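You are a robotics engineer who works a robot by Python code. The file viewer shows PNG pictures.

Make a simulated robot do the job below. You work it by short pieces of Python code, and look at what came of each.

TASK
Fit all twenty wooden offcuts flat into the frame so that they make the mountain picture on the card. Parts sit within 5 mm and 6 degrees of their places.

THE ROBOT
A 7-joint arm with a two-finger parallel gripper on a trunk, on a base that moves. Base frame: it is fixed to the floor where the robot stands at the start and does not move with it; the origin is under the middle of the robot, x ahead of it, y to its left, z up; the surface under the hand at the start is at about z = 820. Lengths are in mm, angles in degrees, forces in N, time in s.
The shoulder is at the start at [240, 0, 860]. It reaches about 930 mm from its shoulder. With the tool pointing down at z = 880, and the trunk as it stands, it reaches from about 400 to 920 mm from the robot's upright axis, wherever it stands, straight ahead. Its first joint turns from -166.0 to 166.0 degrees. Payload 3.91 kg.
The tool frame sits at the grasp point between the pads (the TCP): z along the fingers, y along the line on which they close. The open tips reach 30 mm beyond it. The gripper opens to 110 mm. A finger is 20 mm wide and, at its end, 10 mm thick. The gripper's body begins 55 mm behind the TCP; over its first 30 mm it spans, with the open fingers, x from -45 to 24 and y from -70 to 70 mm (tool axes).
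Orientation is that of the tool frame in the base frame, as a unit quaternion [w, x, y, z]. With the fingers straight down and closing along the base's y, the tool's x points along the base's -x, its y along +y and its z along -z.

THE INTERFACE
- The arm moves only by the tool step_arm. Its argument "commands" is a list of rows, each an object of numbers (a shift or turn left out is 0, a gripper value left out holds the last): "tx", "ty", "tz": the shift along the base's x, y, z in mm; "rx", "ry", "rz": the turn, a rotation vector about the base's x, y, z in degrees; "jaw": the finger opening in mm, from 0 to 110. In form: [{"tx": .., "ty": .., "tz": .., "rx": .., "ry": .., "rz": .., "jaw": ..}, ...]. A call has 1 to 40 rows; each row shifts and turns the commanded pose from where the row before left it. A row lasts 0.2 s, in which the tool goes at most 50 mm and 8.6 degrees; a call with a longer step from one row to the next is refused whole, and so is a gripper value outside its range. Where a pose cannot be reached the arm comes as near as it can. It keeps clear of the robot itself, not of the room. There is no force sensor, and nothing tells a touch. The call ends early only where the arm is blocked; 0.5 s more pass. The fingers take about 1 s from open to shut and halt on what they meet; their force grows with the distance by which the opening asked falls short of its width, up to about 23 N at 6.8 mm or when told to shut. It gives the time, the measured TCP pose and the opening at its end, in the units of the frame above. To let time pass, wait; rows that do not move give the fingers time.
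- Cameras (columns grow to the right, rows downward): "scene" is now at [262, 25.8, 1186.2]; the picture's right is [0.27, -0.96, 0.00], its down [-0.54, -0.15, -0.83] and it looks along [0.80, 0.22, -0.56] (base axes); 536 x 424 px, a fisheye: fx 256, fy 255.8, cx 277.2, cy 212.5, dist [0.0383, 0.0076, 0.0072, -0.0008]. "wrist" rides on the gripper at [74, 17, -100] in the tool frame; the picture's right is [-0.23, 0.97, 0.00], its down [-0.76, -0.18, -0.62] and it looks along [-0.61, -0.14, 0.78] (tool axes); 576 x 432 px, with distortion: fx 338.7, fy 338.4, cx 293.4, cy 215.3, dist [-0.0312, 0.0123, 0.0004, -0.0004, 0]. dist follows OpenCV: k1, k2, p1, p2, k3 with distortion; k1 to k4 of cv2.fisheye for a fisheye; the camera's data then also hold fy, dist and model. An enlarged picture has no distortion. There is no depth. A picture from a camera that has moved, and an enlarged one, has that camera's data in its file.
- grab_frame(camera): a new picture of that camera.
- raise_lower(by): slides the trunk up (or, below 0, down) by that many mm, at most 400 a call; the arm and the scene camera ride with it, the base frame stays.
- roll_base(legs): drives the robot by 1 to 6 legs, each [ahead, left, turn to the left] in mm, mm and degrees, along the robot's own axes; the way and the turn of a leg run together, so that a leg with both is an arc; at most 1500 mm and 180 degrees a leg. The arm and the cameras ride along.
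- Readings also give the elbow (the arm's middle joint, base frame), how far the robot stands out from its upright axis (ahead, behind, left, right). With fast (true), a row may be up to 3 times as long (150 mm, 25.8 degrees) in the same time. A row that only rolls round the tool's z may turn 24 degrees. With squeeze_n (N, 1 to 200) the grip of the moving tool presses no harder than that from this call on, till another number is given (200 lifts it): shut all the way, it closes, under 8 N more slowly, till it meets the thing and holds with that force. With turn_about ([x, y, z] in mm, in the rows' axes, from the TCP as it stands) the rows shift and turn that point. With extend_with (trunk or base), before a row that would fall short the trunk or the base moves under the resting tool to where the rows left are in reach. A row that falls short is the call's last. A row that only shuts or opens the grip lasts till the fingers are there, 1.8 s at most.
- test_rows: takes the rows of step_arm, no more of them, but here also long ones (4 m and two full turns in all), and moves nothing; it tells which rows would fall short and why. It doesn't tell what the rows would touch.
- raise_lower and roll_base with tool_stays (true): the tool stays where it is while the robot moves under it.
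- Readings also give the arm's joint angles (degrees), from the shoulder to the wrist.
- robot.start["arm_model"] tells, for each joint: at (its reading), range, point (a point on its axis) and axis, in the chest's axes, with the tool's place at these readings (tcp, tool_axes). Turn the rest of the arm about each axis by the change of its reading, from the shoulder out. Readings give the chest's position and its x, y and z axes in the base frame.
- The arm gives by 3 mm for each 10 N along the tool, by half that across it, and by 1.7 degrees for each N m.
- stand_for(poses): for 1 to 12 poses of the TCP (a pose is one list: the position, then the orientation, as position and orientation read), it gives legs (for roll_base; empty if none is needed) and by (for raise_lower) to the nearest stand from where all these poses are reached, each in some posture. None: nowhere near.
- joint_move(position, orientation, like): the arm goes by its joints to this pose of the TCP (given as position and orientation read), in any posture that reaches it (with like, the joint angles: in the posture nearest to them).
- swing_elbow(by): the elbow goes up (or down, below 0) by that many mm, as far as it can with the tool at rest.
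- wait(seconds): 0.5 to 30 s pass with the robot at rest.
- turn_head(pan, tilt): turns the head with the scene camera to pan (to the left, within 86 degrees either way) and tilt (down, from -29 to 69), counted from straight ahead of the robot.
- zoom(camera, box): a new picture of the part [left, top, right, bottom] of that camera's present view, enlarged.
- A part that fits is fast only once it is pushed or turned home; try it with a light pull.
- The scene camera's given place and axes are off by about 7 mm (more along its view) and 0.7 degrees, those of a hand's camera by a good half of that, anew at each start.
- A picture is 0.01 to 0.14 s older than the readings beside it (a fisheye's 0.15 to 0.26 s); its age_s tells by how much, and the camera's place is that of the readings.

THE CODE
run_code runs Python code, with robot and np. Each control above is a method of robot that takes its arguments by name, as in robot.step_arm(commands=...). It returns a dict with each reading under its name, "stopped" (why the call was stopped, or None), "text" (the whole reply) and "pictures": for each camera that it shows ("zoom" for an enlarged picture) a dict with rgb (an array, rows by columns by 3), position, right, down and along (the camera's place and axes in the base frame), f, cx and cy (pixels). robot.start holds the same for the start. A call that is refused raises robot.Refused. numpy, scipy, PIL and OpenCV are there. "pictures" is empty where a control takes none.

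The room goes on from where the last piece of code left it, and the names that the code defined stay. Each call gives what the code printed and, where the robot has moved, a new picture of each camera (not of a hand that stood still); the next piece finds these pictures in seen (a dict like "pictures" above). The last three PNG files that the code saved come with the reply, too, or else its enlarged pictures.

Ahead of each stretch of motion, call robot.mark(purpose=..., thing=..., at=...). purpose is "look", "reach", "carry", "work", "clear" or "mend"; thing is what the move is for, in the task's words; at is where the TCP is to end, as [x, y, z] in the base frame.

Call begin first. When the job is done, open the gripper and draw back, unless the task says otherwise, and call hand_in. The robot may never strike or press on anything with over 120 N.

Request:
begin()

```text
The code runs in /workdir/runs/start0.
time_s: 0.0
position: [495.5, 252.2, 1020.4]
orientation: [0.0, -0.001, 1.0, 0.0]
grip_width: 109.8
joint angles: [16.9, 118.7, -53.0, 101.2, -50.6, 115.2, -76.9]
elbow: [541.0, -60.0, 1052.2]
trunk travel left (down, up): [-375.0, 307.0]
robot x, y, heading: [-1.2, -0.2, 0.2]
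stands out: [612.0, 340.0, 340.0, 340.0]
chest position: [139.6, -0.7, 859.7]
chest axes: [[1.0, 0.0, 0.0], [0.0, 1.0, 0.0], [0.0, 0.0, 1.0]]
head pan, tilt: [15.7, 33.8]
at 0 s; pictures: scene, wrist
```

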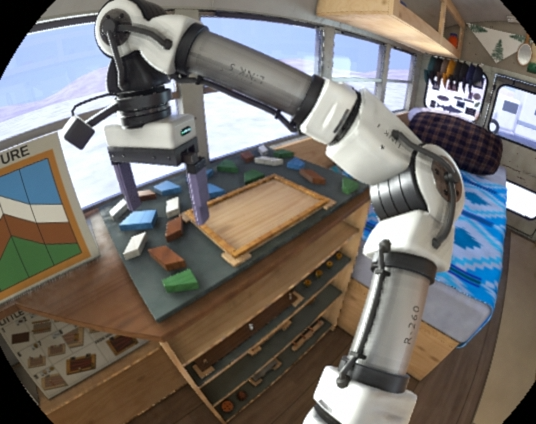

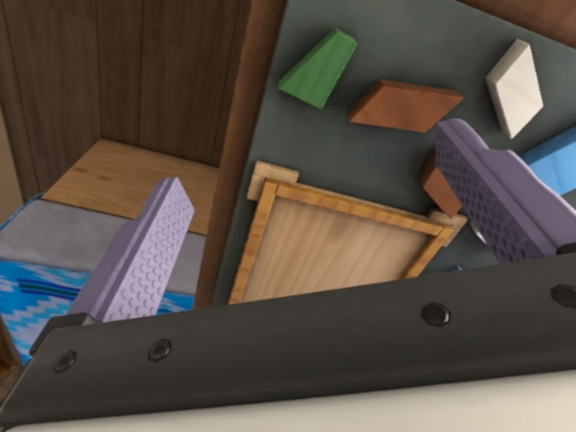

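```python
print({k:v for k,v in robot.start.items() if k not in ('pictures','text')})
print(robot.start['text'])
for k,p in robot.start['pictures'].items():
    print(k,{a:(b if a!='rgb' else b.shape) for a,b in p.items()})
r=robot.zoom(camera='scene',box=[0,130,130,310])
print(r['text']);print({a:(b if a!='rgb' else b.shape) for a,b in r['pictures']['zoom'].items()})
r=robot.zoom(camera='scene',box=[90,130,370,330])
r=robot.zoom(camera='scene',box=[0,290,160,410])
```

```text
{'stopped': None, 'time_s': 0.0, 'position': [495.5, 252.2, 1020.4], 'orientation': [0.0, -0.001, 1.0, 0.0], 'grip_width': 109.8, 'joint angles': [16.9, 118.7, -53.0, 101.2, -50.6, 115.2, -76.9], 'elbow': [541.0, -60.0, 1052.2], 'trunk travel left (down, up)': [-375.0, 307.0], 'robot x, y, heading': [-1.2, -0.2, 0.2], 'stands out': [612.0, 340.0, 340.0, 340.0], 'chest position': [139.6, -0.7, 859.7], 'chest axes': [[1.0, 0.0, 0.0], [0.0, 1.0, 0.0], [0.0, 0.0, 1.0]], 'head pan, tilt': [15.7, 33.8], 'arm_model': {'at': [16.95, 118.74, -52.96, 101.16, -50.65, 115.16, -76.85], 'range': [[-164.0, 164.0], [-66.0, 124.0], [-147.0, 147.0], [2.0, 147.0], [-164.0, 164.0], [-115.0, 115.0], [-172.0, 172.0]], 'point': [[100.0, 0.0, 100.0], [100.0, 0.0, 0.0], [190.6, -27.6, 51.9], [400.4, -62.1, 191.7], [405.4, 36.4, 261.0], [355.0, 252.1, 365.1], [355.0, 252.1, 295.1]], 'axis': [[0.0, 0.0, -1.0], [-0.2915, -0.9566, 0.0], [0.8387, -0.2556, 0.4809], [-0.5427, -0.4644, 0.6998], [-0.2059, 0.8814, 0.4252], [-0.9738, -0.2274, 0.0], [0.0, 0.0, -1.0]], 'slides': [False, False, False, False, False, False, False], 'tcp': [355.0, 252.2, 160.1], 'tool_axes': [[-1.0, 0.0, 0.0], [0.0, 1.0, 0.0], [0.0, 0.0, -1.0]]}}
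time_s: 0.0
position: [495.5, 252.2, 1020.4]
orientation: [0.0, -0.001, 1.0, 0.0]
grip_width: 109.8
joint angles: [16.9, 118.7, -53.0, 101.2, -50.6, 115.2, -76.9]
elbow: [541.0, -60.0, 1052.2]
trunk travel left (down, up): [-375.0, 307.0]
robot x, y, heading: [-1.2, -0.2, 0.2]
stands out: [612.0, 340.0, 340.0, 340.0]
chest position: [139.6, -0.7, 859.7]
chest axes: [[1.0, 0.0, 0.0], [0.0, 1.0, 0.0], [0.0, 0.0, 1.0]]
head pan, tilt: [15.7, 33.8]
scene {'position': array([ 262. ,   25.8, 1186.2]), 'right': array([ 0.2698, -0.9629,  0.    ]), 'down': array([-0.5352, -0.15  , -0.8313]), 'along': array([ 0.8005,  0.2243, -0.5558]), 'f': 256.0, 'cx': 277.2, 'cy': 212.5, 'fy': 255.8, 'dist': array([ 0.0383,  0.0076,  0.0072, -0.0008]), 'model': 'fisheye', 'age_s': 0.219, 'rgb': (424, 536, 3)}
wrist {'position': array([ 420.3,  268.6, 1119.6]), 'right': array([ 2.273e-01,  9.738e-01, -5.000e-04]), 'down': array([ 0.7602, -0.1772,  0.625 ]), 'along': array([ 0.6086, -0.1424, -0.7805]), 'f': 338.7, 'cx': 293.4, 'cy': 215.3, 'fy': 338.4, 'dist': array([-0.0312,  0.0123,  0.0004, -0.0004,  0.    ]), 'model': 'radial', 'age_s': 0.047, 'rgb': (432, 576, 3)}
1.85 times; it has an f, cx and cy of its own
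{'position': array([ 262. ,   25.8, 1186.2]), 'right': array([ 0.2698, -0.9629,  0.    ]), 'down': array([-0.5352, -0.15  , -0.8313]), 'along': array([ 0.8005,  0.2243, -0.5558]), 'f': 473.2, 'cx': 834.4, 'cy': 243.0, 'age_s': 0.219, 'rgb': (536, 536, 3)}
at 0 s; pictures: 002_zoom.png, 003_zoom.png, 004_zoom.png
```

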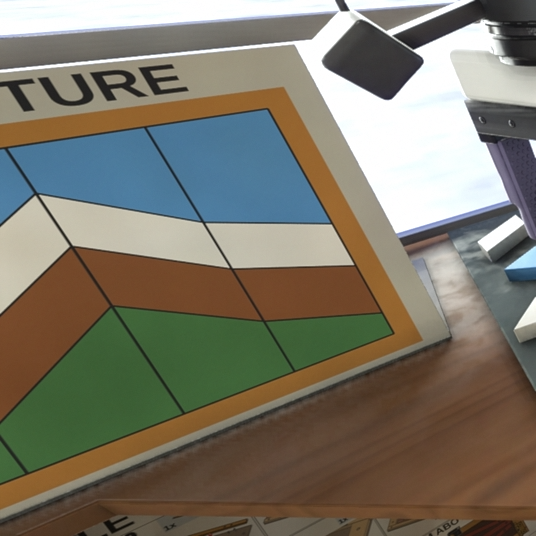

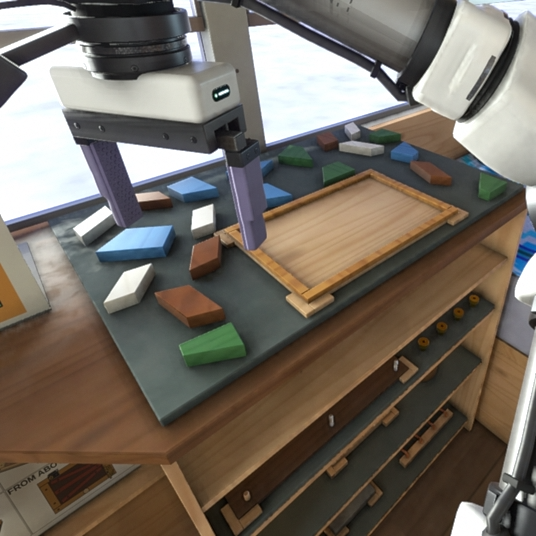

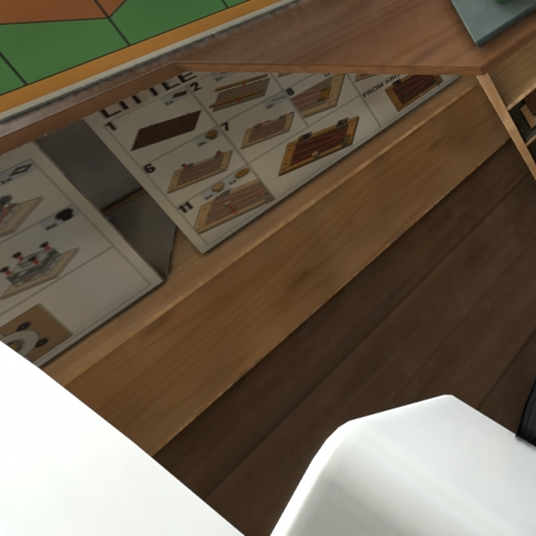

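```python
import cv2, pickle
from PIL import Image
P0=robot.start['pictures']
robot.mark(purpose='look',thing='the card with the mountain picture',at=[495.5,252.2,1020.4])
r=robot.turn_head(pan=62,tilt=25)
print(r['text'])
print(r['pictures'].keys())
```

```text
time_s: 1.5
position: [495.5, 252.2, 1020.4]
orientation: [0.0, -0.001, 1.0, 0.0]
grip_width: 109.8
joint angles: [16.9, 118.7, -53.0, 101.2, -50.6, 115.2, -76.8]
elbow: [541.0, -60.0, 1052.2]
trunk travel left (down, up): [-375.0, 307.0]
robot x, y, heading: [-1.2, -0.2, 0.2]
stands out: [612.0, 340.0, 340.0, 340.0]
chest position: [139.6, -0.7, 859.7]
chest axes: [[1.0, 0.0, 0.0], [0.0, 1.0, 0.0], [0.0, 0.0, 1.0]]
head pan, tilt: [62.0, 25.1]
dict_keys([])
at 2 s; pictures: scene, wrist
```

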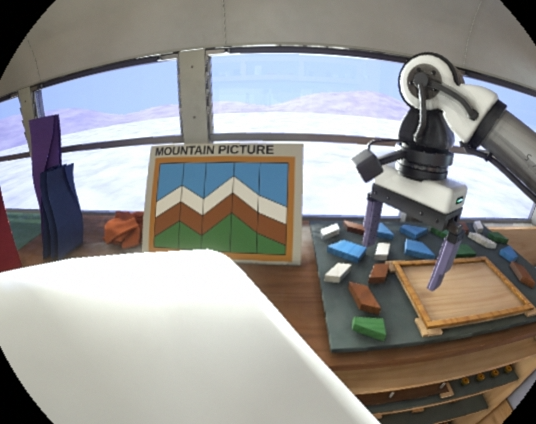

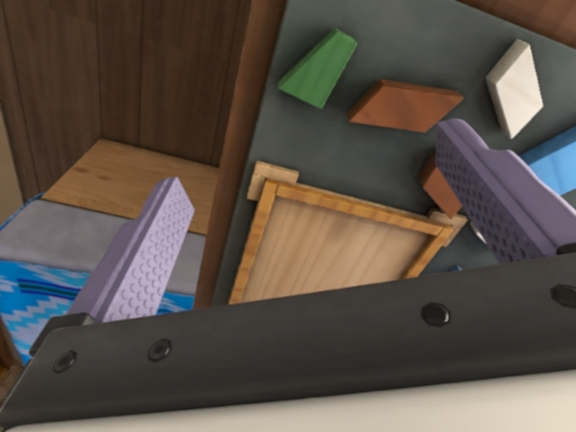

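```python
S1=seen['scene']
zc=robot.zoom(camera='scene',box=[140,135,310,275])['pictures']['zoom']
za=robot.zoom(camera='scene',box=[310,205,440,350])['pictures']['zoom']
zb=robot.zoom(camera='scene',box=[400,205,536,340])['pictures']['zoom']
for z in (zc,za,zb): print({a:(b if a!='rgb' else b.shape) for a,b in z.items()})
```

```text
{'position': array([ 216.7,   87.9, 1201. ]), 'right': array([ 0.8829, -0.4696,  0.    ]), 'down': array([-0.1991, -0.3743, -0.9057]), 'along': array([ 0.4253,  0.7996, -0.424 ]), 'f': 728.7, 'cx': 439.3, 'cy': 292.8, 'age_s': 0.225, 'rgb': (536, 536, 3)}
{'position': array([ 216.7,   87.9, 1201. ]), 'right': array([ 0.8829, -0.4696,  0.    ]), 'down': array([-0.1991, -0.3743, -0.9057]), 'along': array([ 0.4253,  0.7996, -0.424 ]), 'f': 756.0, 'cx': -83.1, 'cy': 25.0, 'age_s': 0.225, 'rgb': (536, 536, 3)}
{'position': array([ 216.7,   87.9, 1201. ]), 'right': array([ 0.8829, -0.4696,  0.    ]), 'down': array([-0.1991, -0.3743, -0.9057]), 'along': array([ 0.4253,  0.7996, -0.424 ]), 'f': 491.3, 'cx': -253.1, 'cy': 83.7, 'age_s': 0.225, 'rgb': (536, 536, 3)}
at 2 s; pictures: 007_zoom.png, 008_zoom.png, 009_zoom.png
```

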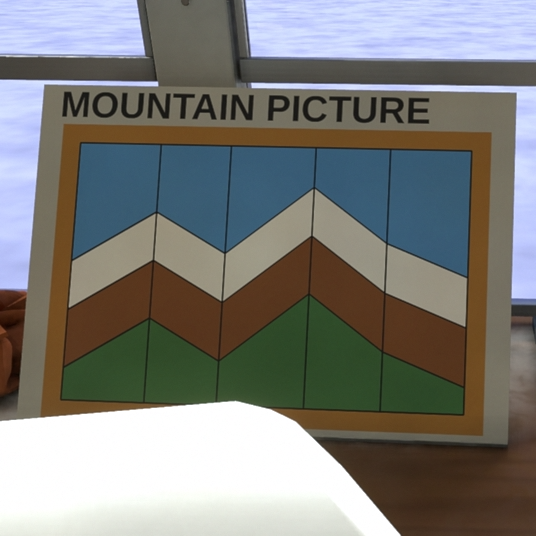

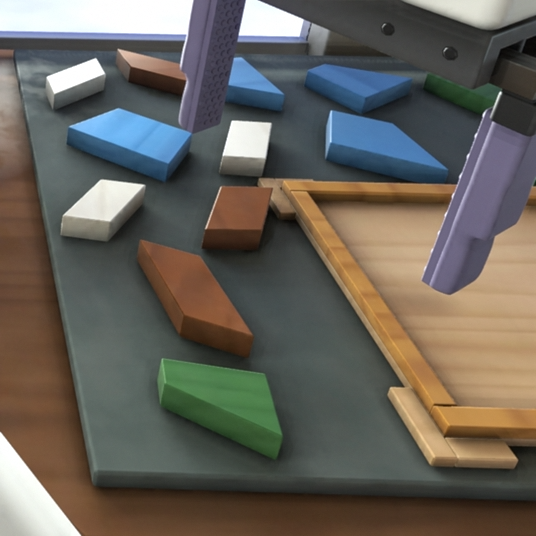

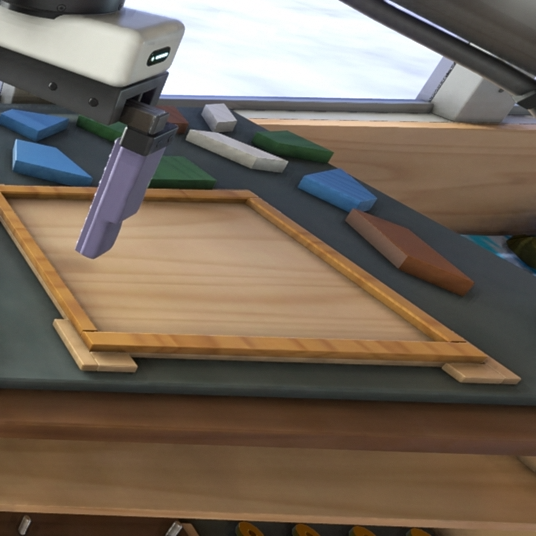

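```python
def proj(c,P):
    P=np.asarray(P,float); d=P-c['position']
    X=d@c['right'];Y=d@c['down'];Z=d@c['along']
    m=c.get('model'); fy=c.get('fy',c['f'])
    if m=='fisheye':
        r=np.hypot(X,Y); th=np.arctan2(r,Z); k=c['dist']
        td=th*(1+k[0]*th**2+k[1]*th**4+k[2]*th**6+k[3]*th**8)
        s=td/np.maximum(r,1e-9); x=X*s;y=Y*s
    else:
        Z=np.where(Z>1e-3,Z,1e-3)
        x=X/Z;y=Y/Z
        if m=='radial':
            k=c['dist'];r2=np.minimum(x*x+y*y,4);f=1+k[0]*r2+k[1]*r2**2+k[4]*r2**3
            x,y=x*f+2*k[2]*x*y+k[3]*(r2+2*x*x), y*f+k[2]*(r2+2*y*y)+2*k[3]*x*y
    return np.stack([c['cx']+c['f']*x,c['cy']+fy*y],-1)
def ray(c,uv):
    uv=np.asarray(uv,float).reshape(-1,2); fy=c.get('fy',c['f']); m=c.get('model')
    x=(uv[:,0]-c['cx'])/c['f'];y=(uv[:,1]-c['cy'])/fy
    if m=='fisheye':
        td=np.hypot(x,y);th=td.copy();k=c['dist']
        for i in range(30): th=td/(1+k[0]*th**2+k[1]*th**4+k[2]*th**6+k[3]*th**8)
        s=np.sin(th)/np.maximum(td,1e-9); v=np.stack([x*s,y*s,np.cos(th)],-1)
    else:
        if m=='radial':
            K=np.array([[c['f'],0,c['cx']],[0,fy,c['cy']],[0,0,1]])
            q=cv2.undistortPoints(uv.reshape(-1,1,2),K,np.array(c['dist'])).reshape(-1,2);x,y=q[:,0],q[:,1]
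        v=np.stack([x,y,np.ones_like(x)],-1)
    v=v@np.array([c['right'],c['down'],c['along']]); return v/np.linalg.norm(v,axis=1,keepdims=True)
def onz(c,uv,z):
    v=ray(c,uv); return c['position']+v*((z-c['position'][2])/v[:,2])[:,None]
def rect(c,z,o,ex,ey,W,H,s):
    # picture pixel (i,j) = o+ex*i/s+ey*j/s
    I,J=np.meshgrid(np.arange(W),np.arange(H))
    P=np.zeros((H,W,3));P[...,:2]=np.array(o)+I[...,None]/s*np.array(ex)+J[...,None]/s*np.array(ey);P[...,2]=z
    uv=proj(c,P).astype(np.float32)
    return cv2.remap(c['rgb'],uv[...,0],uv[...,1],cv2.INTER_CUBIC)
def save(n,a): Image.fromarray(a).save(n)
ims=[rect(c,830,(1200,700),(0,-1),(-1,0),900,950,0.9) for c in (P0['scene'],S1,P0['wrist'])]
for i,a in enumerate(ims): save(f'r{i}.png',a)
```

```text
at 2 s; pictures: r0.png, r1.png, r2.png
```

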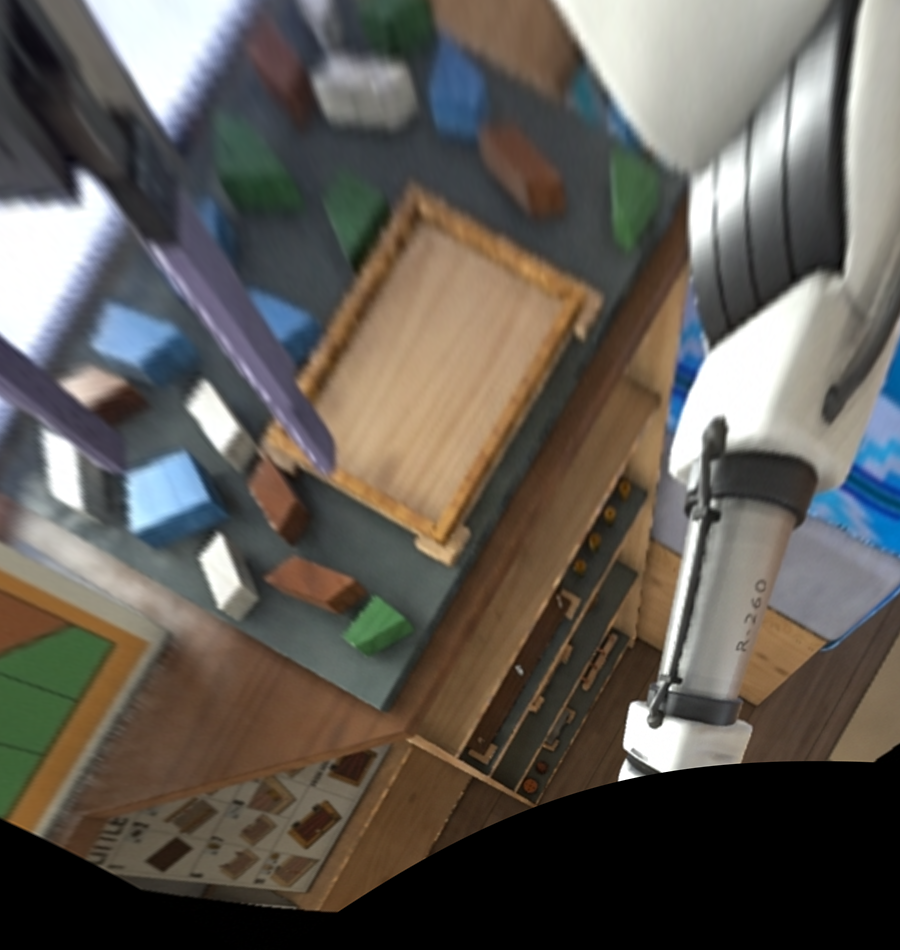

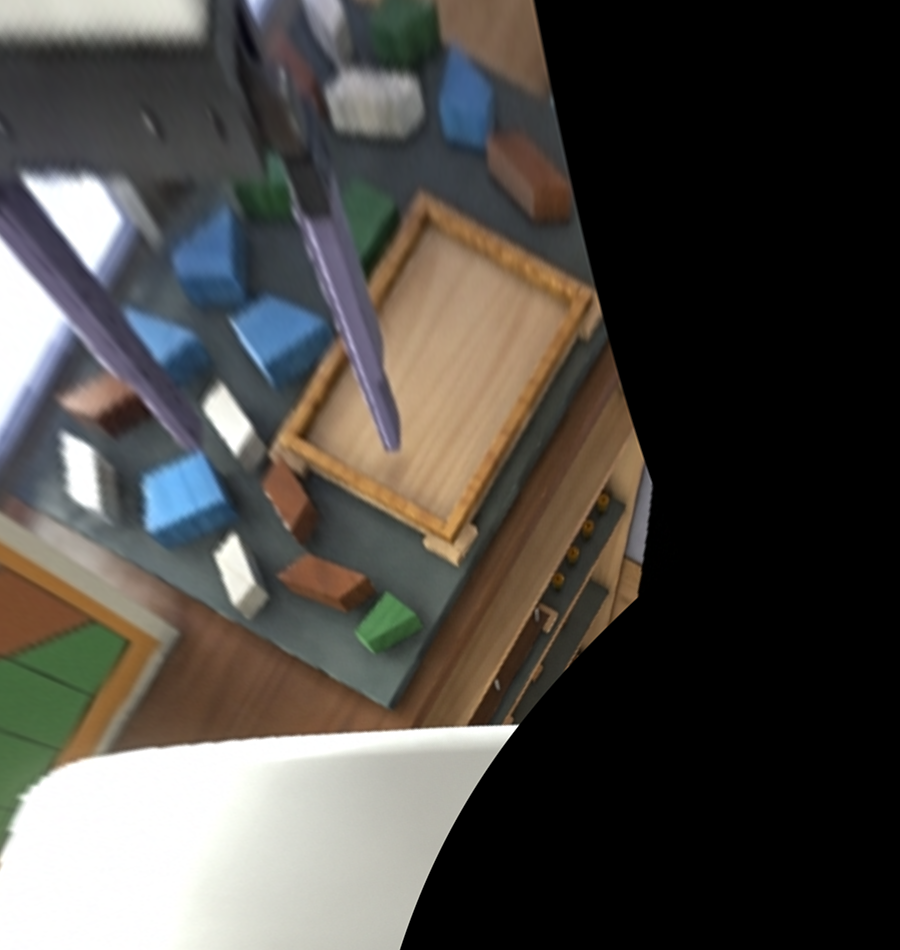

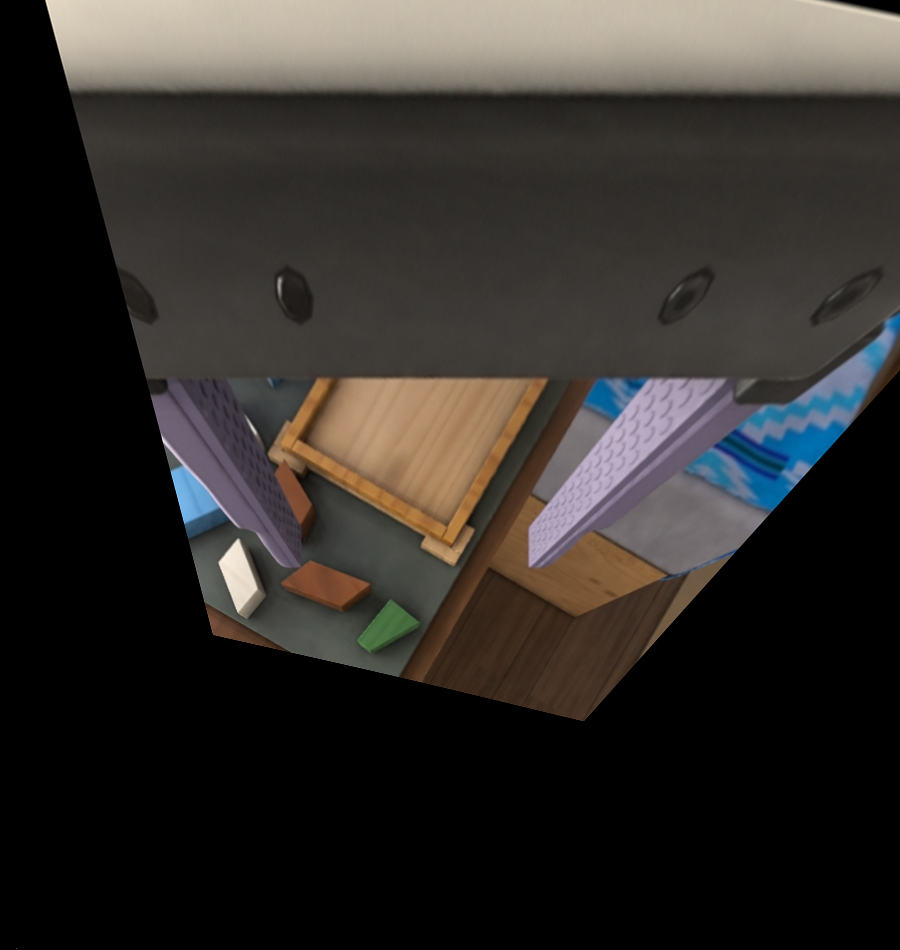

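```python
import time
t=time.time()
zc=robot.zoom(camera='scene',box=[150,155,295,262])['pictures']['zoom']
print(time.time()-t, zc['f'])
save('card.png',cv2.resize(zc['rgb'],None,fx=2,fy=2,interpolation=cv2.INTER_CUBIC))
c=P0['scene']
a=np.radians(-30); U=np.array([np.cos(a),np.sin(a)]);V=np.array([-np.sin(a),np.cos(a)])
for n,uv,z in [('bed foot floor',(420,378),0),('bed/shelf floor',(336,324),0),('shelf floor left',(222,422),0),('bed corner floor',(456,346),0),('counter edge',(165,338),815),('counter edge2',(370,195),815)]:
    p=onz(c,uv,z)[0]; print(n,p.round(),(p[:2]@U).round(),(p[:2]@V).round())
save('s0.png',cv2.resize(c['rgb'],None,fx=2,fy=2,interpolation=cv2.INTER_CUBIC))
```

```text
1.6365525722503662 871.1
bed foot floor [ 789. -532.    0.] 949.0 -67.0
bed/shelf floor [1034.  -80.    0.] 936.0 448.0
shelf floor left [405. 303.   0.] 199.0 465.0
bed corner floor [ 989. -765.    0.] 1239.0 -168.0
counter edge [394. 252. 815.] 215.0 415.0
counter edge2 [965. -70. 815.] 871.0 422.0
at 2 s; pictures: card.png, s0.png
```

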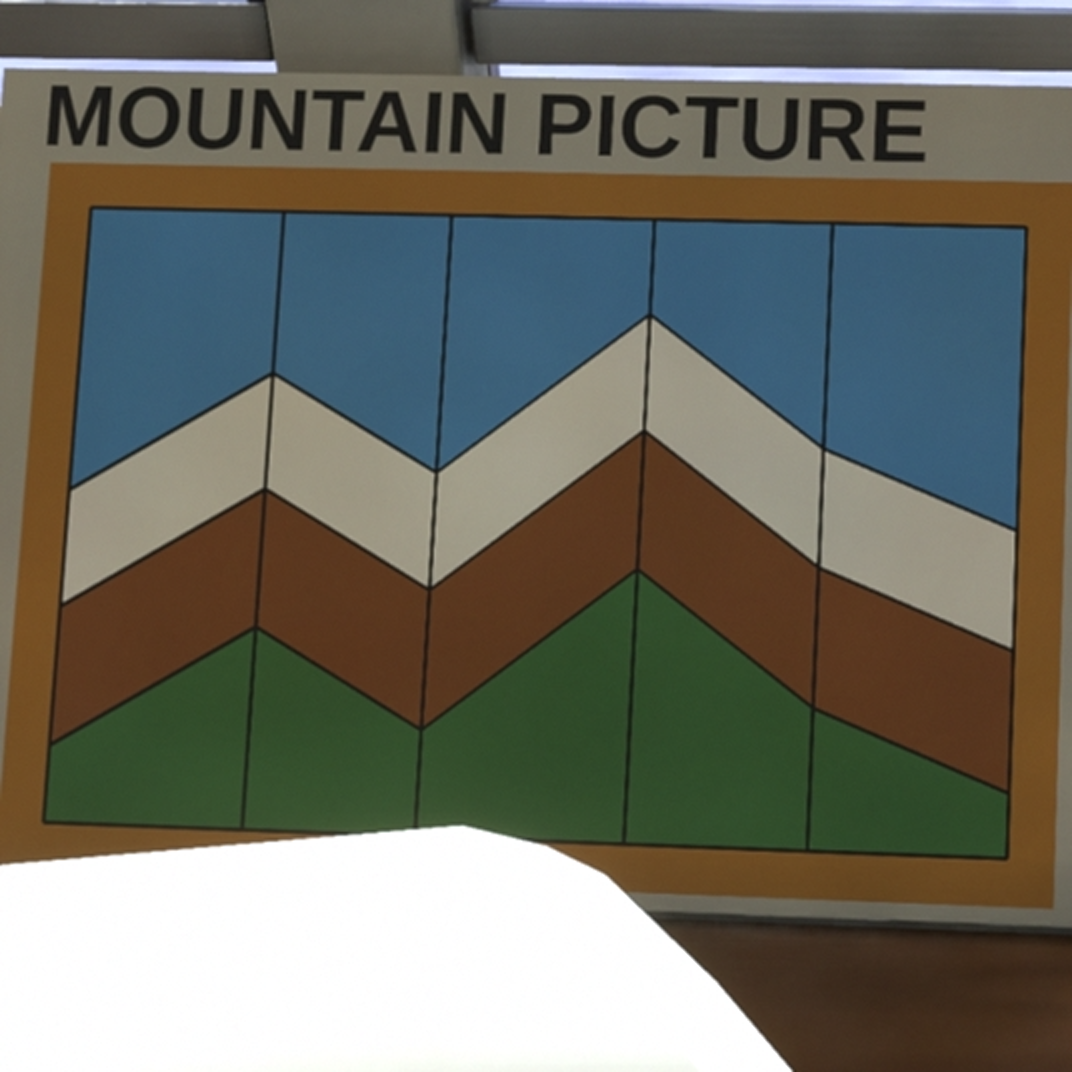

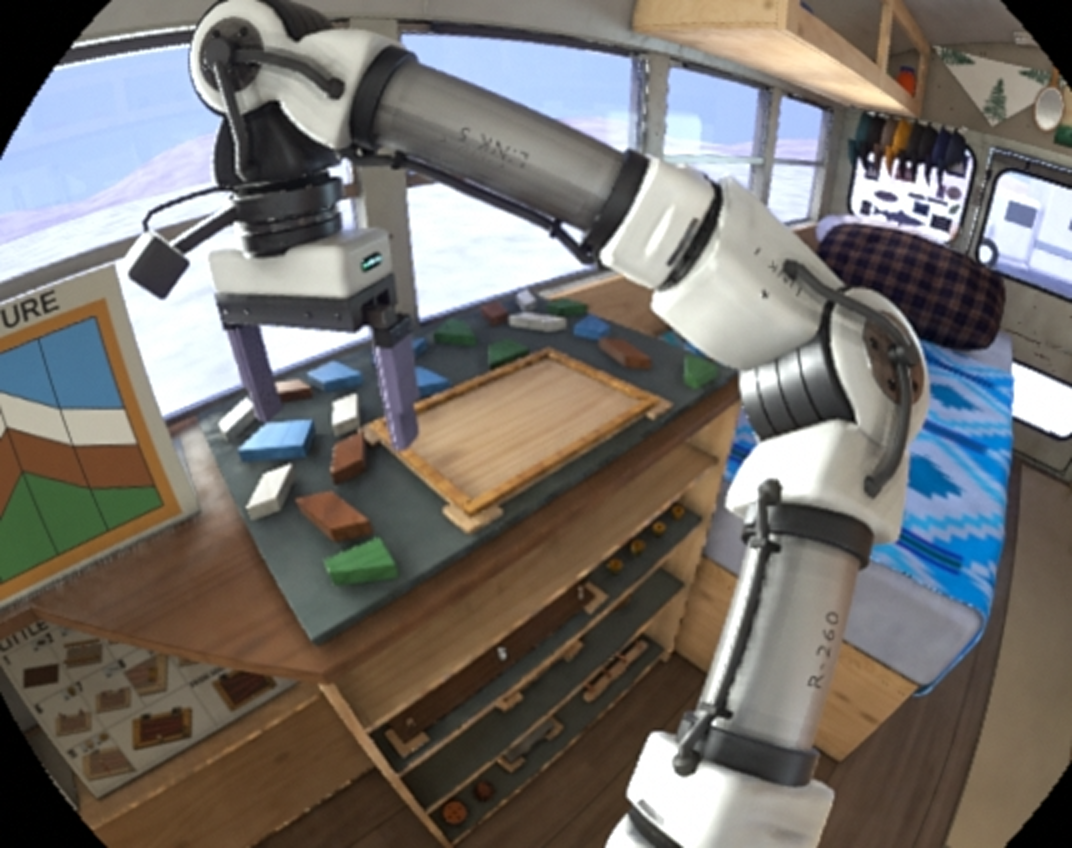

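```python
g=zc['rgb'].astype(float); CARD=zc
robot.mark(purpose='look',thing='the floor in front of the counter',at=[495.5,252.2,1020.4])
r=robot.turn_head(pan=-70,tilt=62)
S2=robot.grab_frame(camera='scene')['pictures']['scene']
o=-800*U+900*V
a=rect(S2,0,o,U,-V,1100,900,0.5)
for k in range(0,1100,100): cv2.line(a,(k,0),(k,900),(255,255,0),1); cv2.putText(a,str(2*k-800),(k,12),0,0.4,(255,255,0))
for k in range(50,900,100): cv2.line(a,(0,k),(1100,k),(255,255,0),1); cv2.putText(a,str(900-2*k),(0,k),0,0.4,(255,255,0))
save('floor.png',a)
```

```text
at 4 s; pictures: scene, wrist, floor.png
```

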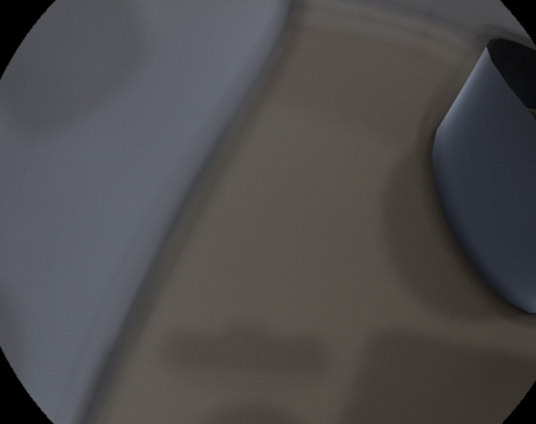

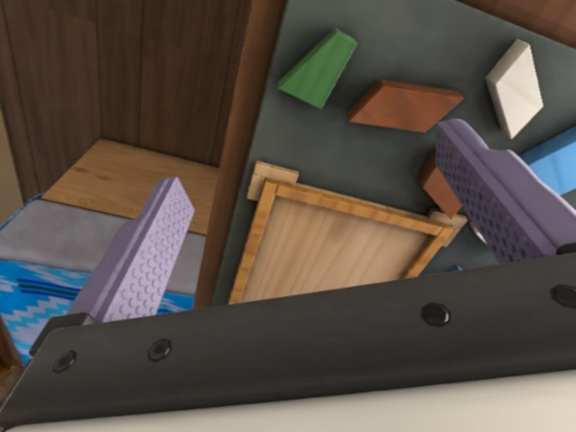

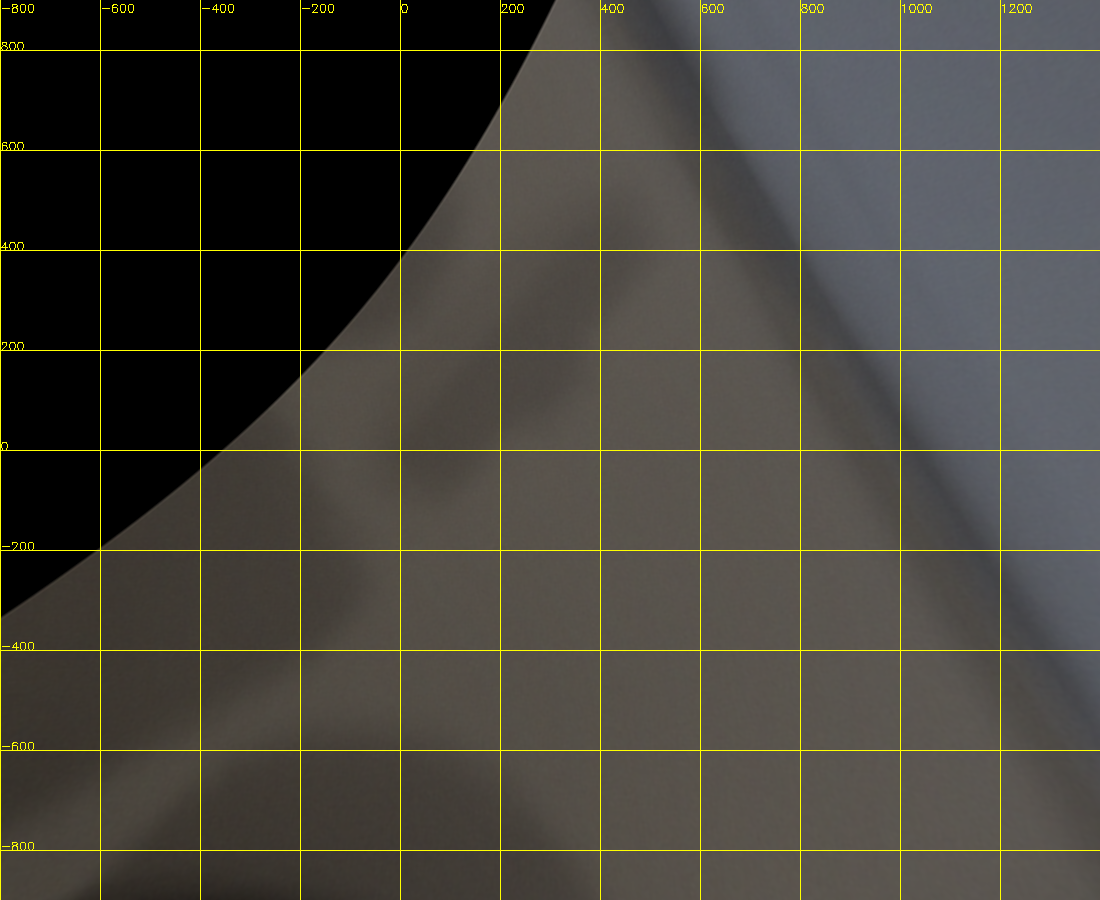

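```python
ims=[]
for c in (P0['scene'],P0['wrist']):
    a=rect(c,0,o,U,-V,1100,900,0.5)
    for k in range(0,1100,100): cv2.line(a,(k,0),(k,900),(255,255,0),1); cv2.putText(a,str(2*k-800),(k,12),0,0.4,(255,255,0))
    for k in range(50,900,100): cv2.line(a,(0,k),(1100,k),(255,255,0),1); cv2.putText(a,str(900-2*k),(0,k),0,0.4,(255,255,0))
    ims.append(a)
save('floor0.png',ims[0]);save('floor1.png',ims[1])
from scipy.spatial.transform import Rotation as Rot
def quat(R):
    q=Rot.from_matrix(R).as_quat(); return [q[3],q[0],q[1],q[2]]
def rotm(q): return Rot.from_quat([q[1],q[2],q[3],q[0]]).as_matrix()
def Rdown(yaw): return Rot.from_euler('z',yaw,degrees=True).as_matrix()@np.diag([-1.,1,-1])
def W(u,v): return u*U+v*V
poses=[list(W(u,v))+[z]+quat(Rdown(60)) for u,v,z in [(280,490,855),(270,830,855),(870,860,855),(880,480,855),(580,490,860),(580,490,930),(870,860,930)]]
print(robot.stand_for(poses=[[float(x) for x in p] for p in poses])['text'])
a=rect(S1,830,W(150,1000),U,-V,900,650,1.0); b=rect(P0['scene'],830,W(150,1000),U,-V,900,650,1.0)
save('t.png',np.vstack([a,b]))
```

```text
legs: None
by: None
at 4 s; pictures: scene, wrist, floor0.png, floor1.png, t.png
```

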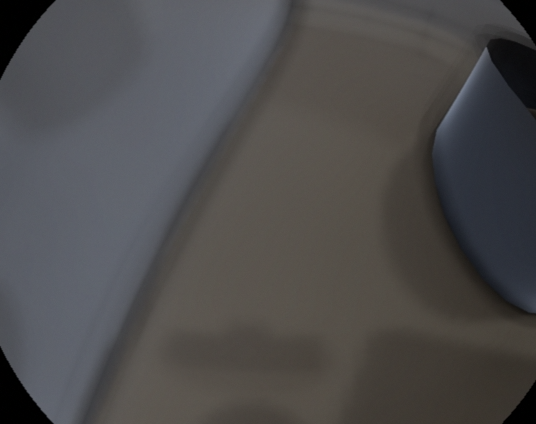

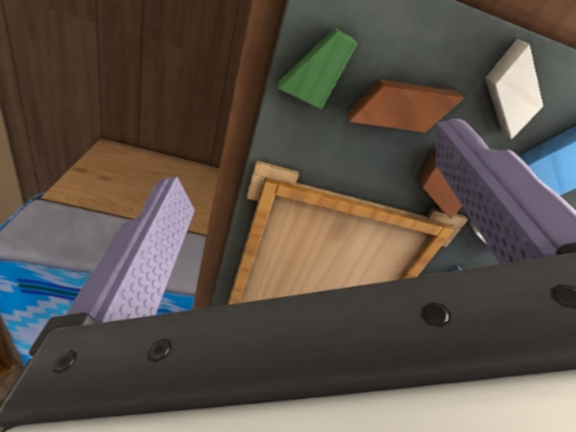

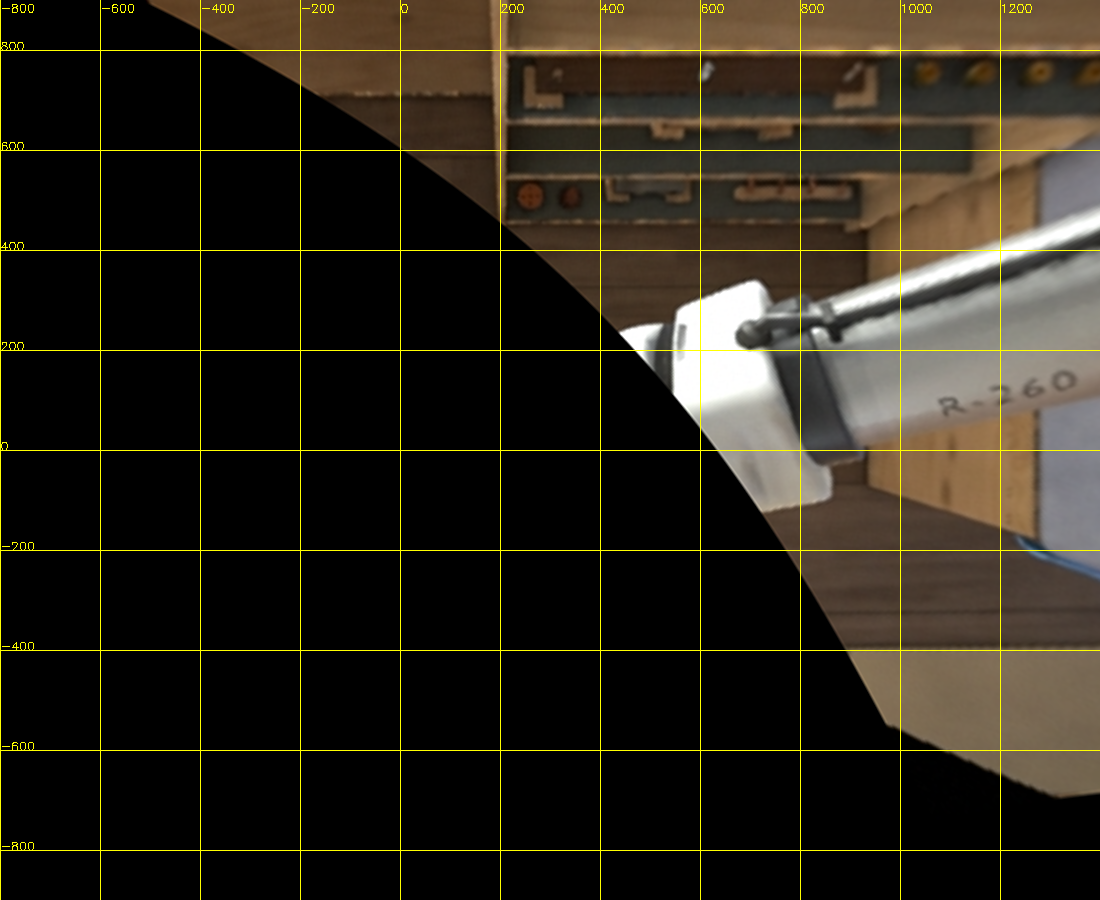

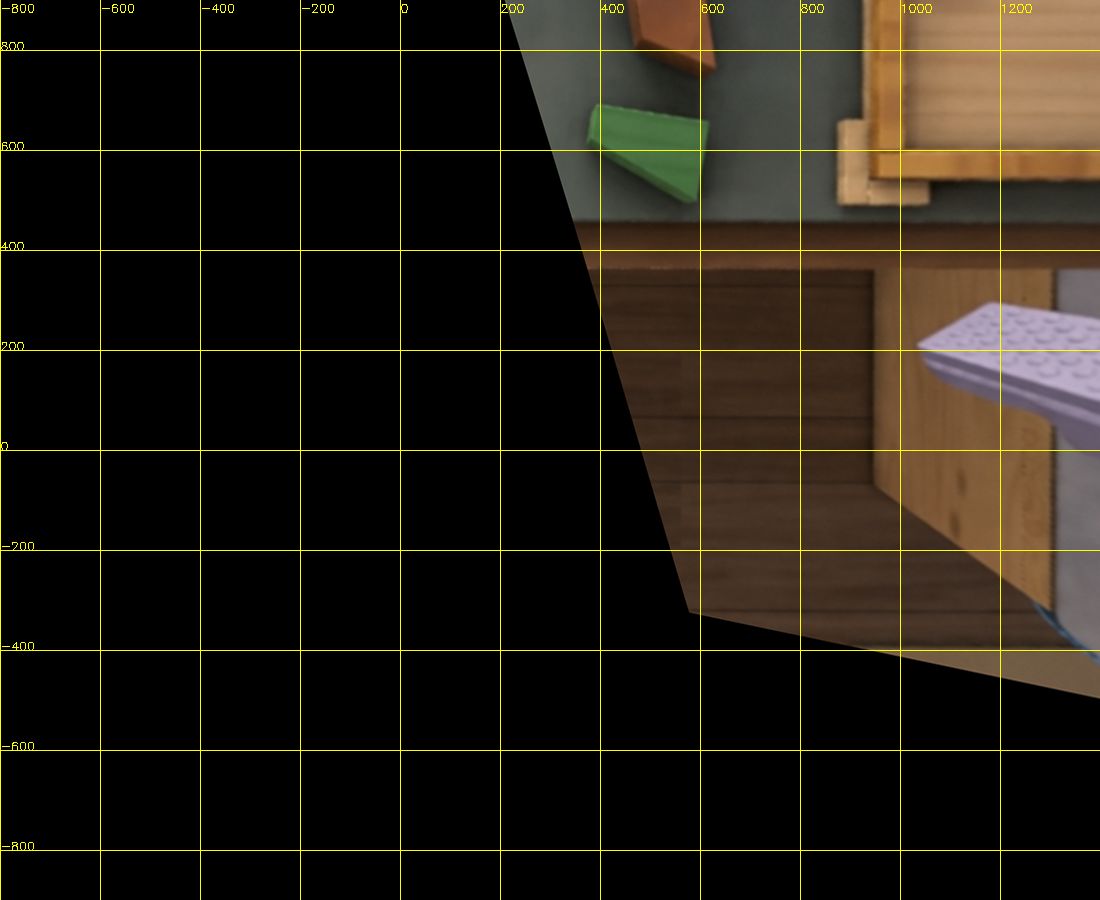

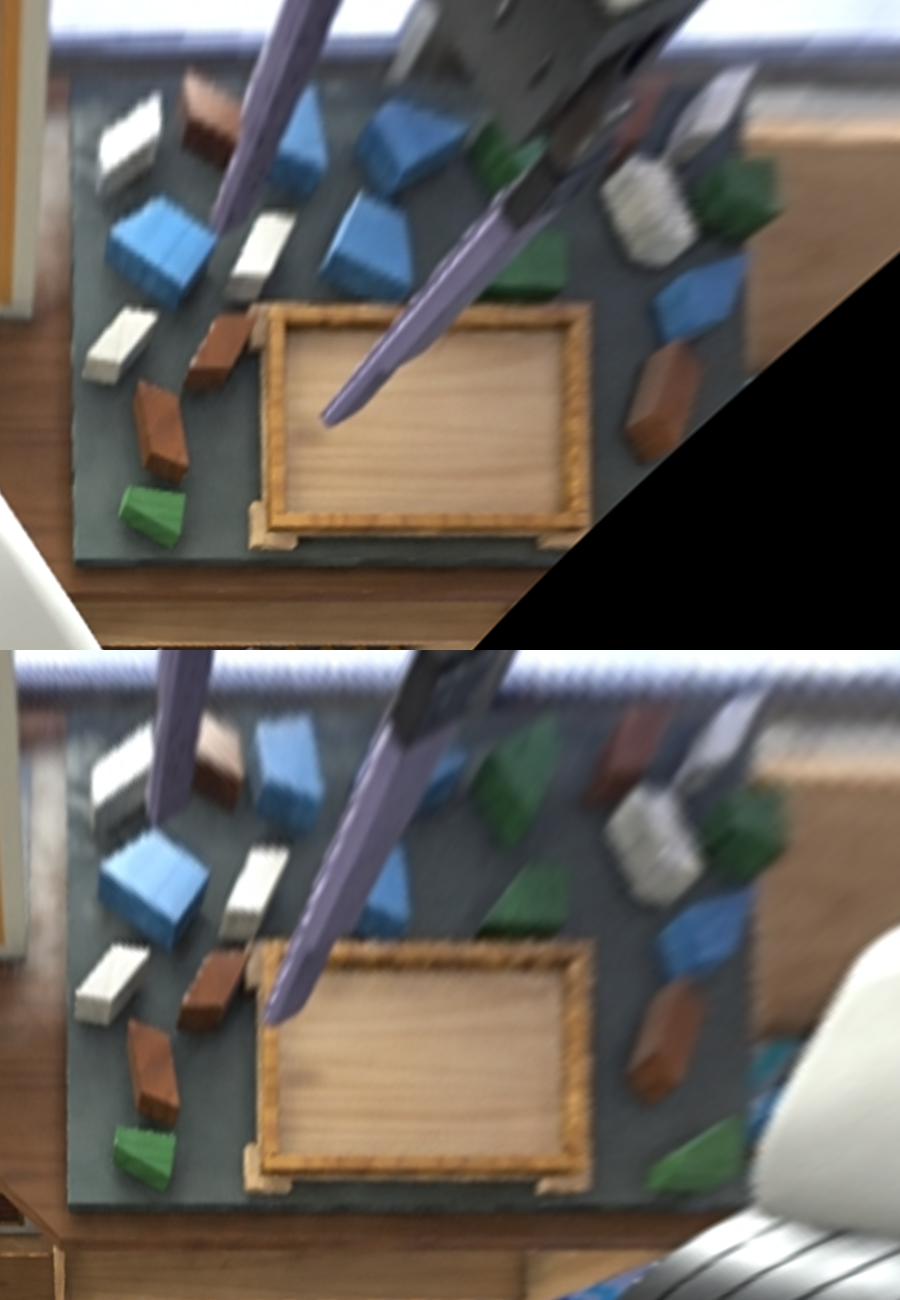

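```python
from scipy import ndimage as ndi, optimize as opt
gi=CARD['rgb'].astype(float).max(2)
def darkline(p,q):
    p=(np.array(p)-.5)/2;q=(np.array(q)-.5)/2;d=(q-p)/np.linalg.norm(q-p);n=np.array([-d[1],d[0]]);pts=[]
    s=np.linspace(-3,3,61)
    for t in np.linspace(.12,.88,40):
        m=p+(q-p)*t;xy=m+s[:,None]*n
        pr=ndi.map_coordinates(gi,[xy[:,1],xy[:,0]],order=3)
        lo=min(pr[0],pr[-1]); 
        if pr.max()>200: continue
        pts.append(m+s[np.argmin(pr)]*n)
    pts=np.array(pts);c=pts.mean(0);dd=np.linalg.svd(pts-c)[2][0];nn=np.array([-dd[1],dd[0]]);return np.r_[nn,-nn@c]
def X(l,m): p=np.cross(l,m);return p[:2]/p[2]
top=[(92,207),(285,211),(452,215),(655,220),(833,223),(1027,227)]
bot=[(44,822),(243,829),(416,826),(624,843),(808,850),(1007,858)]
r1=[(70,489),(273,373),(437,471),(650,315),(824,448),(1017,530)]
r2=[(62,605),(265,489),(429,589),(645,431),(819,567),(1013,650)]
r3=[(51,745),(255,627),(421,729),(638,570),(814,709),(1009,793)]
Lv=[darkline(a,b) for a,b in zip(top,bot)];Lt=darkline(top[0],top[-1]);Lb=darkline(bot[0],bot[-1])
src=np.array([X(Lv[0],Lb),X(Lv[5],Lb),X(Lv[5],Lt),X(Lv[0],Lt)])
# aspect from camera model
rays=ray(CARD,src)
def res(x):
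    R=Rot.from_rotvec(x[:3]).as_matrix();P=x[3:6]+np.array([[0,0,0],[280,0,0],[280,x[6],0],[0,x[6],0]])@R.T
    return (proj(CARD,P)-src).ravel()
R0=np.array([[*U,0],[*(V*.3),.95],[*(-V*.95),.3]]).T
s=opt.least_squares(res,np.r_[Rot.from_matrix(R0).as_rotvec(),CARD['position']+rays[0]*600,185]);print(s.x,s.fun)
Hc=cv2.getPerspectiveTransform(src.astype(np.float32),np.float32([[0,0],[280,0],[280,s.x[6]],[0,s.x[6]]]))
def hc(p): q=Hc@np.r_[p,1];return q[:2]/q[2]
for rr in (r1,r2,r3):
    for i in range(5):
        l=darkline(rr[i],rr[i+1]);print(hc(X(l,Lv[i])).round(1),hc(X(l,Lv[i+1])).round(1),end=' | ')
    print()
w1=robot.zoom(camera='wrist',box=[265,15,385,135])['pictures']['zoom']
w2=robot.zoom(camera='wrist',box=[230,145,330,245])['pictures']['zoom']
w3=robot.zoom(camera='wrist',box=[340,25,560,165])['pictures']['zoom']
print(w1['rgb'].shape,w1['f'])
for uv in [(318,12),(397,17)]:
    d=ray(P0['scene'],uv)[0];p0=P0['scene']['position']
    if uv[0]==318: t=(930-p0[:2]@V)/(d[:2]@V);p=p0+t*d;zc_=p[2]
    else: p=p0+d*(zc_-p0[2])/d[2]
    print(p[:2]@U,p[:2]@V,p[2])
```

```text
[ 1.02299701e+00 -2.78074190e-01 -4.96647693e-01  1.84856005e+02
  5.88850366e+02  9.19207489e+02  1.82504287e+02] [ 5.67505172e-05 -8.86138539e-03  1.70459092e-02  9.14957203e-03
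 -1.79664716e-02  2.02947119e-03  3.42819589e-04 -2.62785658e-03]
[-0.  97.4] [ 58.9 133.8] | [ 58.9 133.8] [109.6 105.5] | [109.6 105.6] [170.4 154.2] | [170.4 154.2] [223.1 115.7] | [223.1 115.7] [280.   93.4] | 
[-0.  62.7] [58.8 99.1] | [58.8 99.1] [109.6  70.8] | [109.6  70.8] [170.4 119.4] | [170.4 119.4] [223.1  80.8] | [223.1  80.8] [280.   58.5] | 
[-0.  22.2] [58.8 58.6] | [58.8 58.6] [109.6  30.3] | [109.6  30.3] [170.4  78.9] | [170.4  78.9] [223.1  40.5] | [223.1  40.5] [280.   18.2] | 
(435, 576, 3) 1204.2
1226.7793770714145 929.9999999999999 1414.7656668904947
1378.236914840219 619.5144938104996 1414.7656668904947
at 4 s; pictures: 016_zoom.png, 017_zoom.png, 018_zoom.png
```

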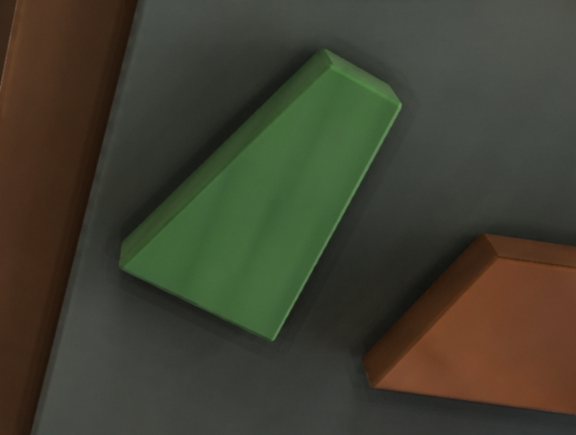

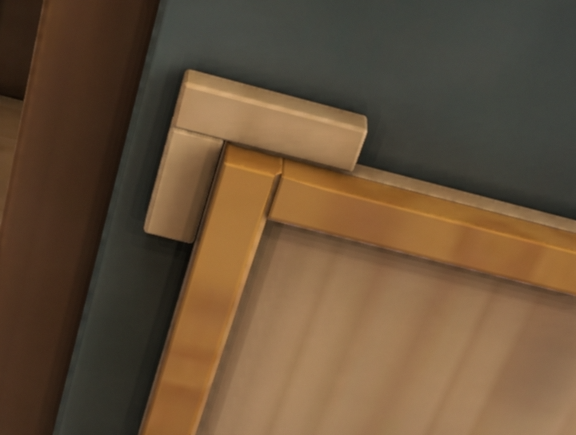

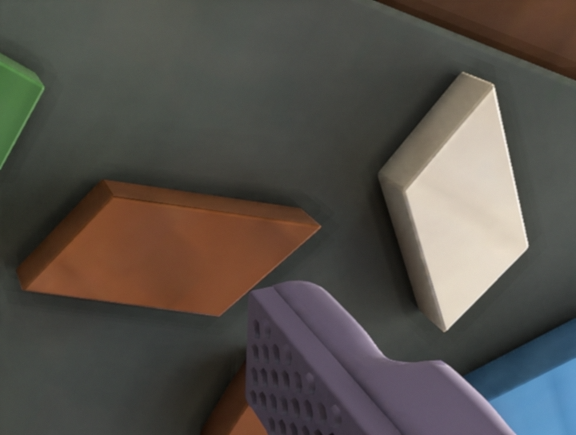

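```python
AM=robot.start['arm_model']; q0=np.array(AM['at']);PT=np.array(AM['point']);AX=np.array(AM['axis']);AX/=np.linalg.norm(AX,axis=1,keepdims=True);QR=np.array(AM['range'])
def fk(q,pts=False):
    R=np.eye(3);t=np.zeros(3);out=[]
    for i in range(7):
        out.append(R@PT[i]+t)
        Ri=Rot.from_rotvec(AX[i]*np.radians(q[i]-q0[i])).as_matrix()
        t=R@(PT[i]-Ri@PT[i])+t;R=R@Ri
    p=R@np.array(AM['tcp'])+t;Rt=R@np.array(AM['tool_axes']).T
    return (p,Rt,np.array(out)) if pts else (p,Rt)
for j4 in (2,10,20,30,40,120,130,140,147):
    q=q0.copy();q[3]=j4;print(j4,np.linalg.norm(fk(q,1)[2][5]-PT[1]).round(1))
def ik(p,R,qi,w=0.02):
    def f(q):
        a,b=fk(q);return np.r_[a-p,200*Rot.from_matrix(b@R.T).as_rotvec(),w*(q-qi)]
    s=opt.least_squares(f,np.clip(qi,QR[:,0]+.1,QR[:,1]-.1),bounds=(QR[:,0],QR[:,1]));return s.x,np.linalg.norm(s.fun[:6])
for n,c,uv in [('far white R',zb,(218,113)),('far green R',zb,(290,140)),('far white L',za,(75,73)),('far brown L',za,(150,65)),('far blue',za,(360,80))]:
    p=onz(c,uv,838)[0];print(n,(p[:2]@U).round(),(p[:2]@V).round())
for rz in (200,300):
  for u,v,z in [(580,500,865),(580,500,925),(470,500,865),(850,870,865),(850,870,925),(280,850,865),(300,480,865),(850,480,865)]:
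    p=np.array([v-30-140,570-u,z-860-rz]);q,e=ik(p,Rdown(0),q0);print(rz,u,v,z,q.round(),e.round(1),fk(q,1)[2][3].round())
```

```text
2 721.1
10 723.4
20 721.3
30 713.7
40 700.7
120 421.1
130 368.3
140 312.6
147 272.2
far white R 848.0 878.0
far green R 883.0 800.0
far white L 278.0 852.0
far brown L 357.0 872.0
far blue 555.0 847.0
200 580 500 865 [  75.   79.  -84.  147.  -86.  104. -108.] 29.2 [ 224. -333.  -68.]
200 580 500 925 [  70.   75.  -68.  147.  -75.  115. -102.] 22.6 [ 250. -319.  -80.]
200 470 500 865 [ 50.  87. -87. 147. -86.  95. -83.] 14.8 [ 359. -252.  -19.]
200 850 870 865 [  56.   91.  -90.   62.  -90.   90. -172.] 8.9 [ 332. -277.    7.]
200 850 870 925 [  55.   94.  -85.   61.  -90.   95. -172.] 10.4 [ 333. -275.   29.]
200 280 850 865 [   5.   92.  -91.   64.  -88.   90. -122.] 0.0 [462.   2.   9.]
200 300 480 865 [ 15.  93. -89. 135. -88.  88. -61.] 0.0 [456. -61.  19.]
200 850 480 865 [ 120.   90.  -88.  133.  -89.   91. -166.] 0.0 [ -48. -330.    4.]
300 580 500 865 [  74.   92. -112.  147. -104.   77. -106.] 18.0 [ 231. -337.    2.]
300 580 500 925 [  76.   85.  -96.  147.  -92.   93. -109.] 28.0 [ 218. -340.  -35.]
300 470 500 865 [  49.   90. -110.  147. -107.   80.  -81.] 4.1 [ 361. -250.  -15.]
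300 850 870 865 [  55.   86.  -99.   60.  -90.   79. -172.] 10.3 [ 337. -272.  -28.]
300 850 870 925 [  55.   89.  -94.   62.  -90.   85. -172.] 8.9 [ 333. -276.   -7.]
300 280 850 865 [   4.   84.  -96.   62.  -92.   82. -122.] 0.0 [459.   8. -40.]
300 300 480 865 [  15.   84. -104.  133. -104.   84.  -61.] 0.0 [454. -59. -45.]
300 850 480 865 [ 114.  102. -112.  131.  -96.   66. -164.] 0.0 [ -14. -338.   60.]
at 4 s; pictures: none, as the robot has not moved
```

```python
robot.mark(purpose='reach',thing='the wooden offcuts and the frame',at=[579,272,1020])
r=robot.roll_base(legs=[[466.5,-272.5,0],[0,0,50]]);print(r['text'])
if not r['stopped']:
    r=robot.raise_lower(by=300,tool_stays=True);print(r['text'])
    r=robot.turn_head(pan=8,tilt=55)
```

```text
time_s: 9.4
position: [591.5, 266.2, 1020.4]
orientation: [0.0, -0.421, 0.907, -0.001]
grip_width: 109.8
joint angles: [16.9, 118.8, -53.0, 101.1, -50.6, 115.2, -76.9]
elbow: [855.9, 99.6, 1053.6]
trunk travel left (down, up): [-375.0, 307.0]
robot x, y, heading: [464.5, -276.1, 49.8]
stands out: [612.0, 340.0, 340.0, 340.0]
chest position: [553.3, -165.8, 859.5]
chest axes: [[0.6452, 0.764, 0.0], [-0.764, 0.6452, -0.0001], [-0.0001, 0.0, 1.0]]
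head pan, tilt: [-70.1, 61.9]
time_s: 14.6
position: [592.0, 266.0, 1020.0]
orientation: [0.0, -0.421, 0.907, 0.0]
grip_width: 109.8
joint angles: [21.5, 97.4, -81.9, 130.7, -79.1, 91.3, -70.2]
elbow: [916.0, 109.3, 1210.6]
trunk travel left (down, up): [-675.0, 7.0]
robot x, y, heading: [464.5, -276.0, 49.8]
stands out: [651.0, 340.0, 340.0, 340.0]
chest position: [555.1, -167.4, 1159.1]
chest axes: [[0.6459, 0.7634, 0.0], [-0.7634, 0.6459, 0.0], [0.0, 0.0, 1.0]]
head pan, tilt: [-70.1, 61.9]
at 16 s; pictures: scene, wrist
```

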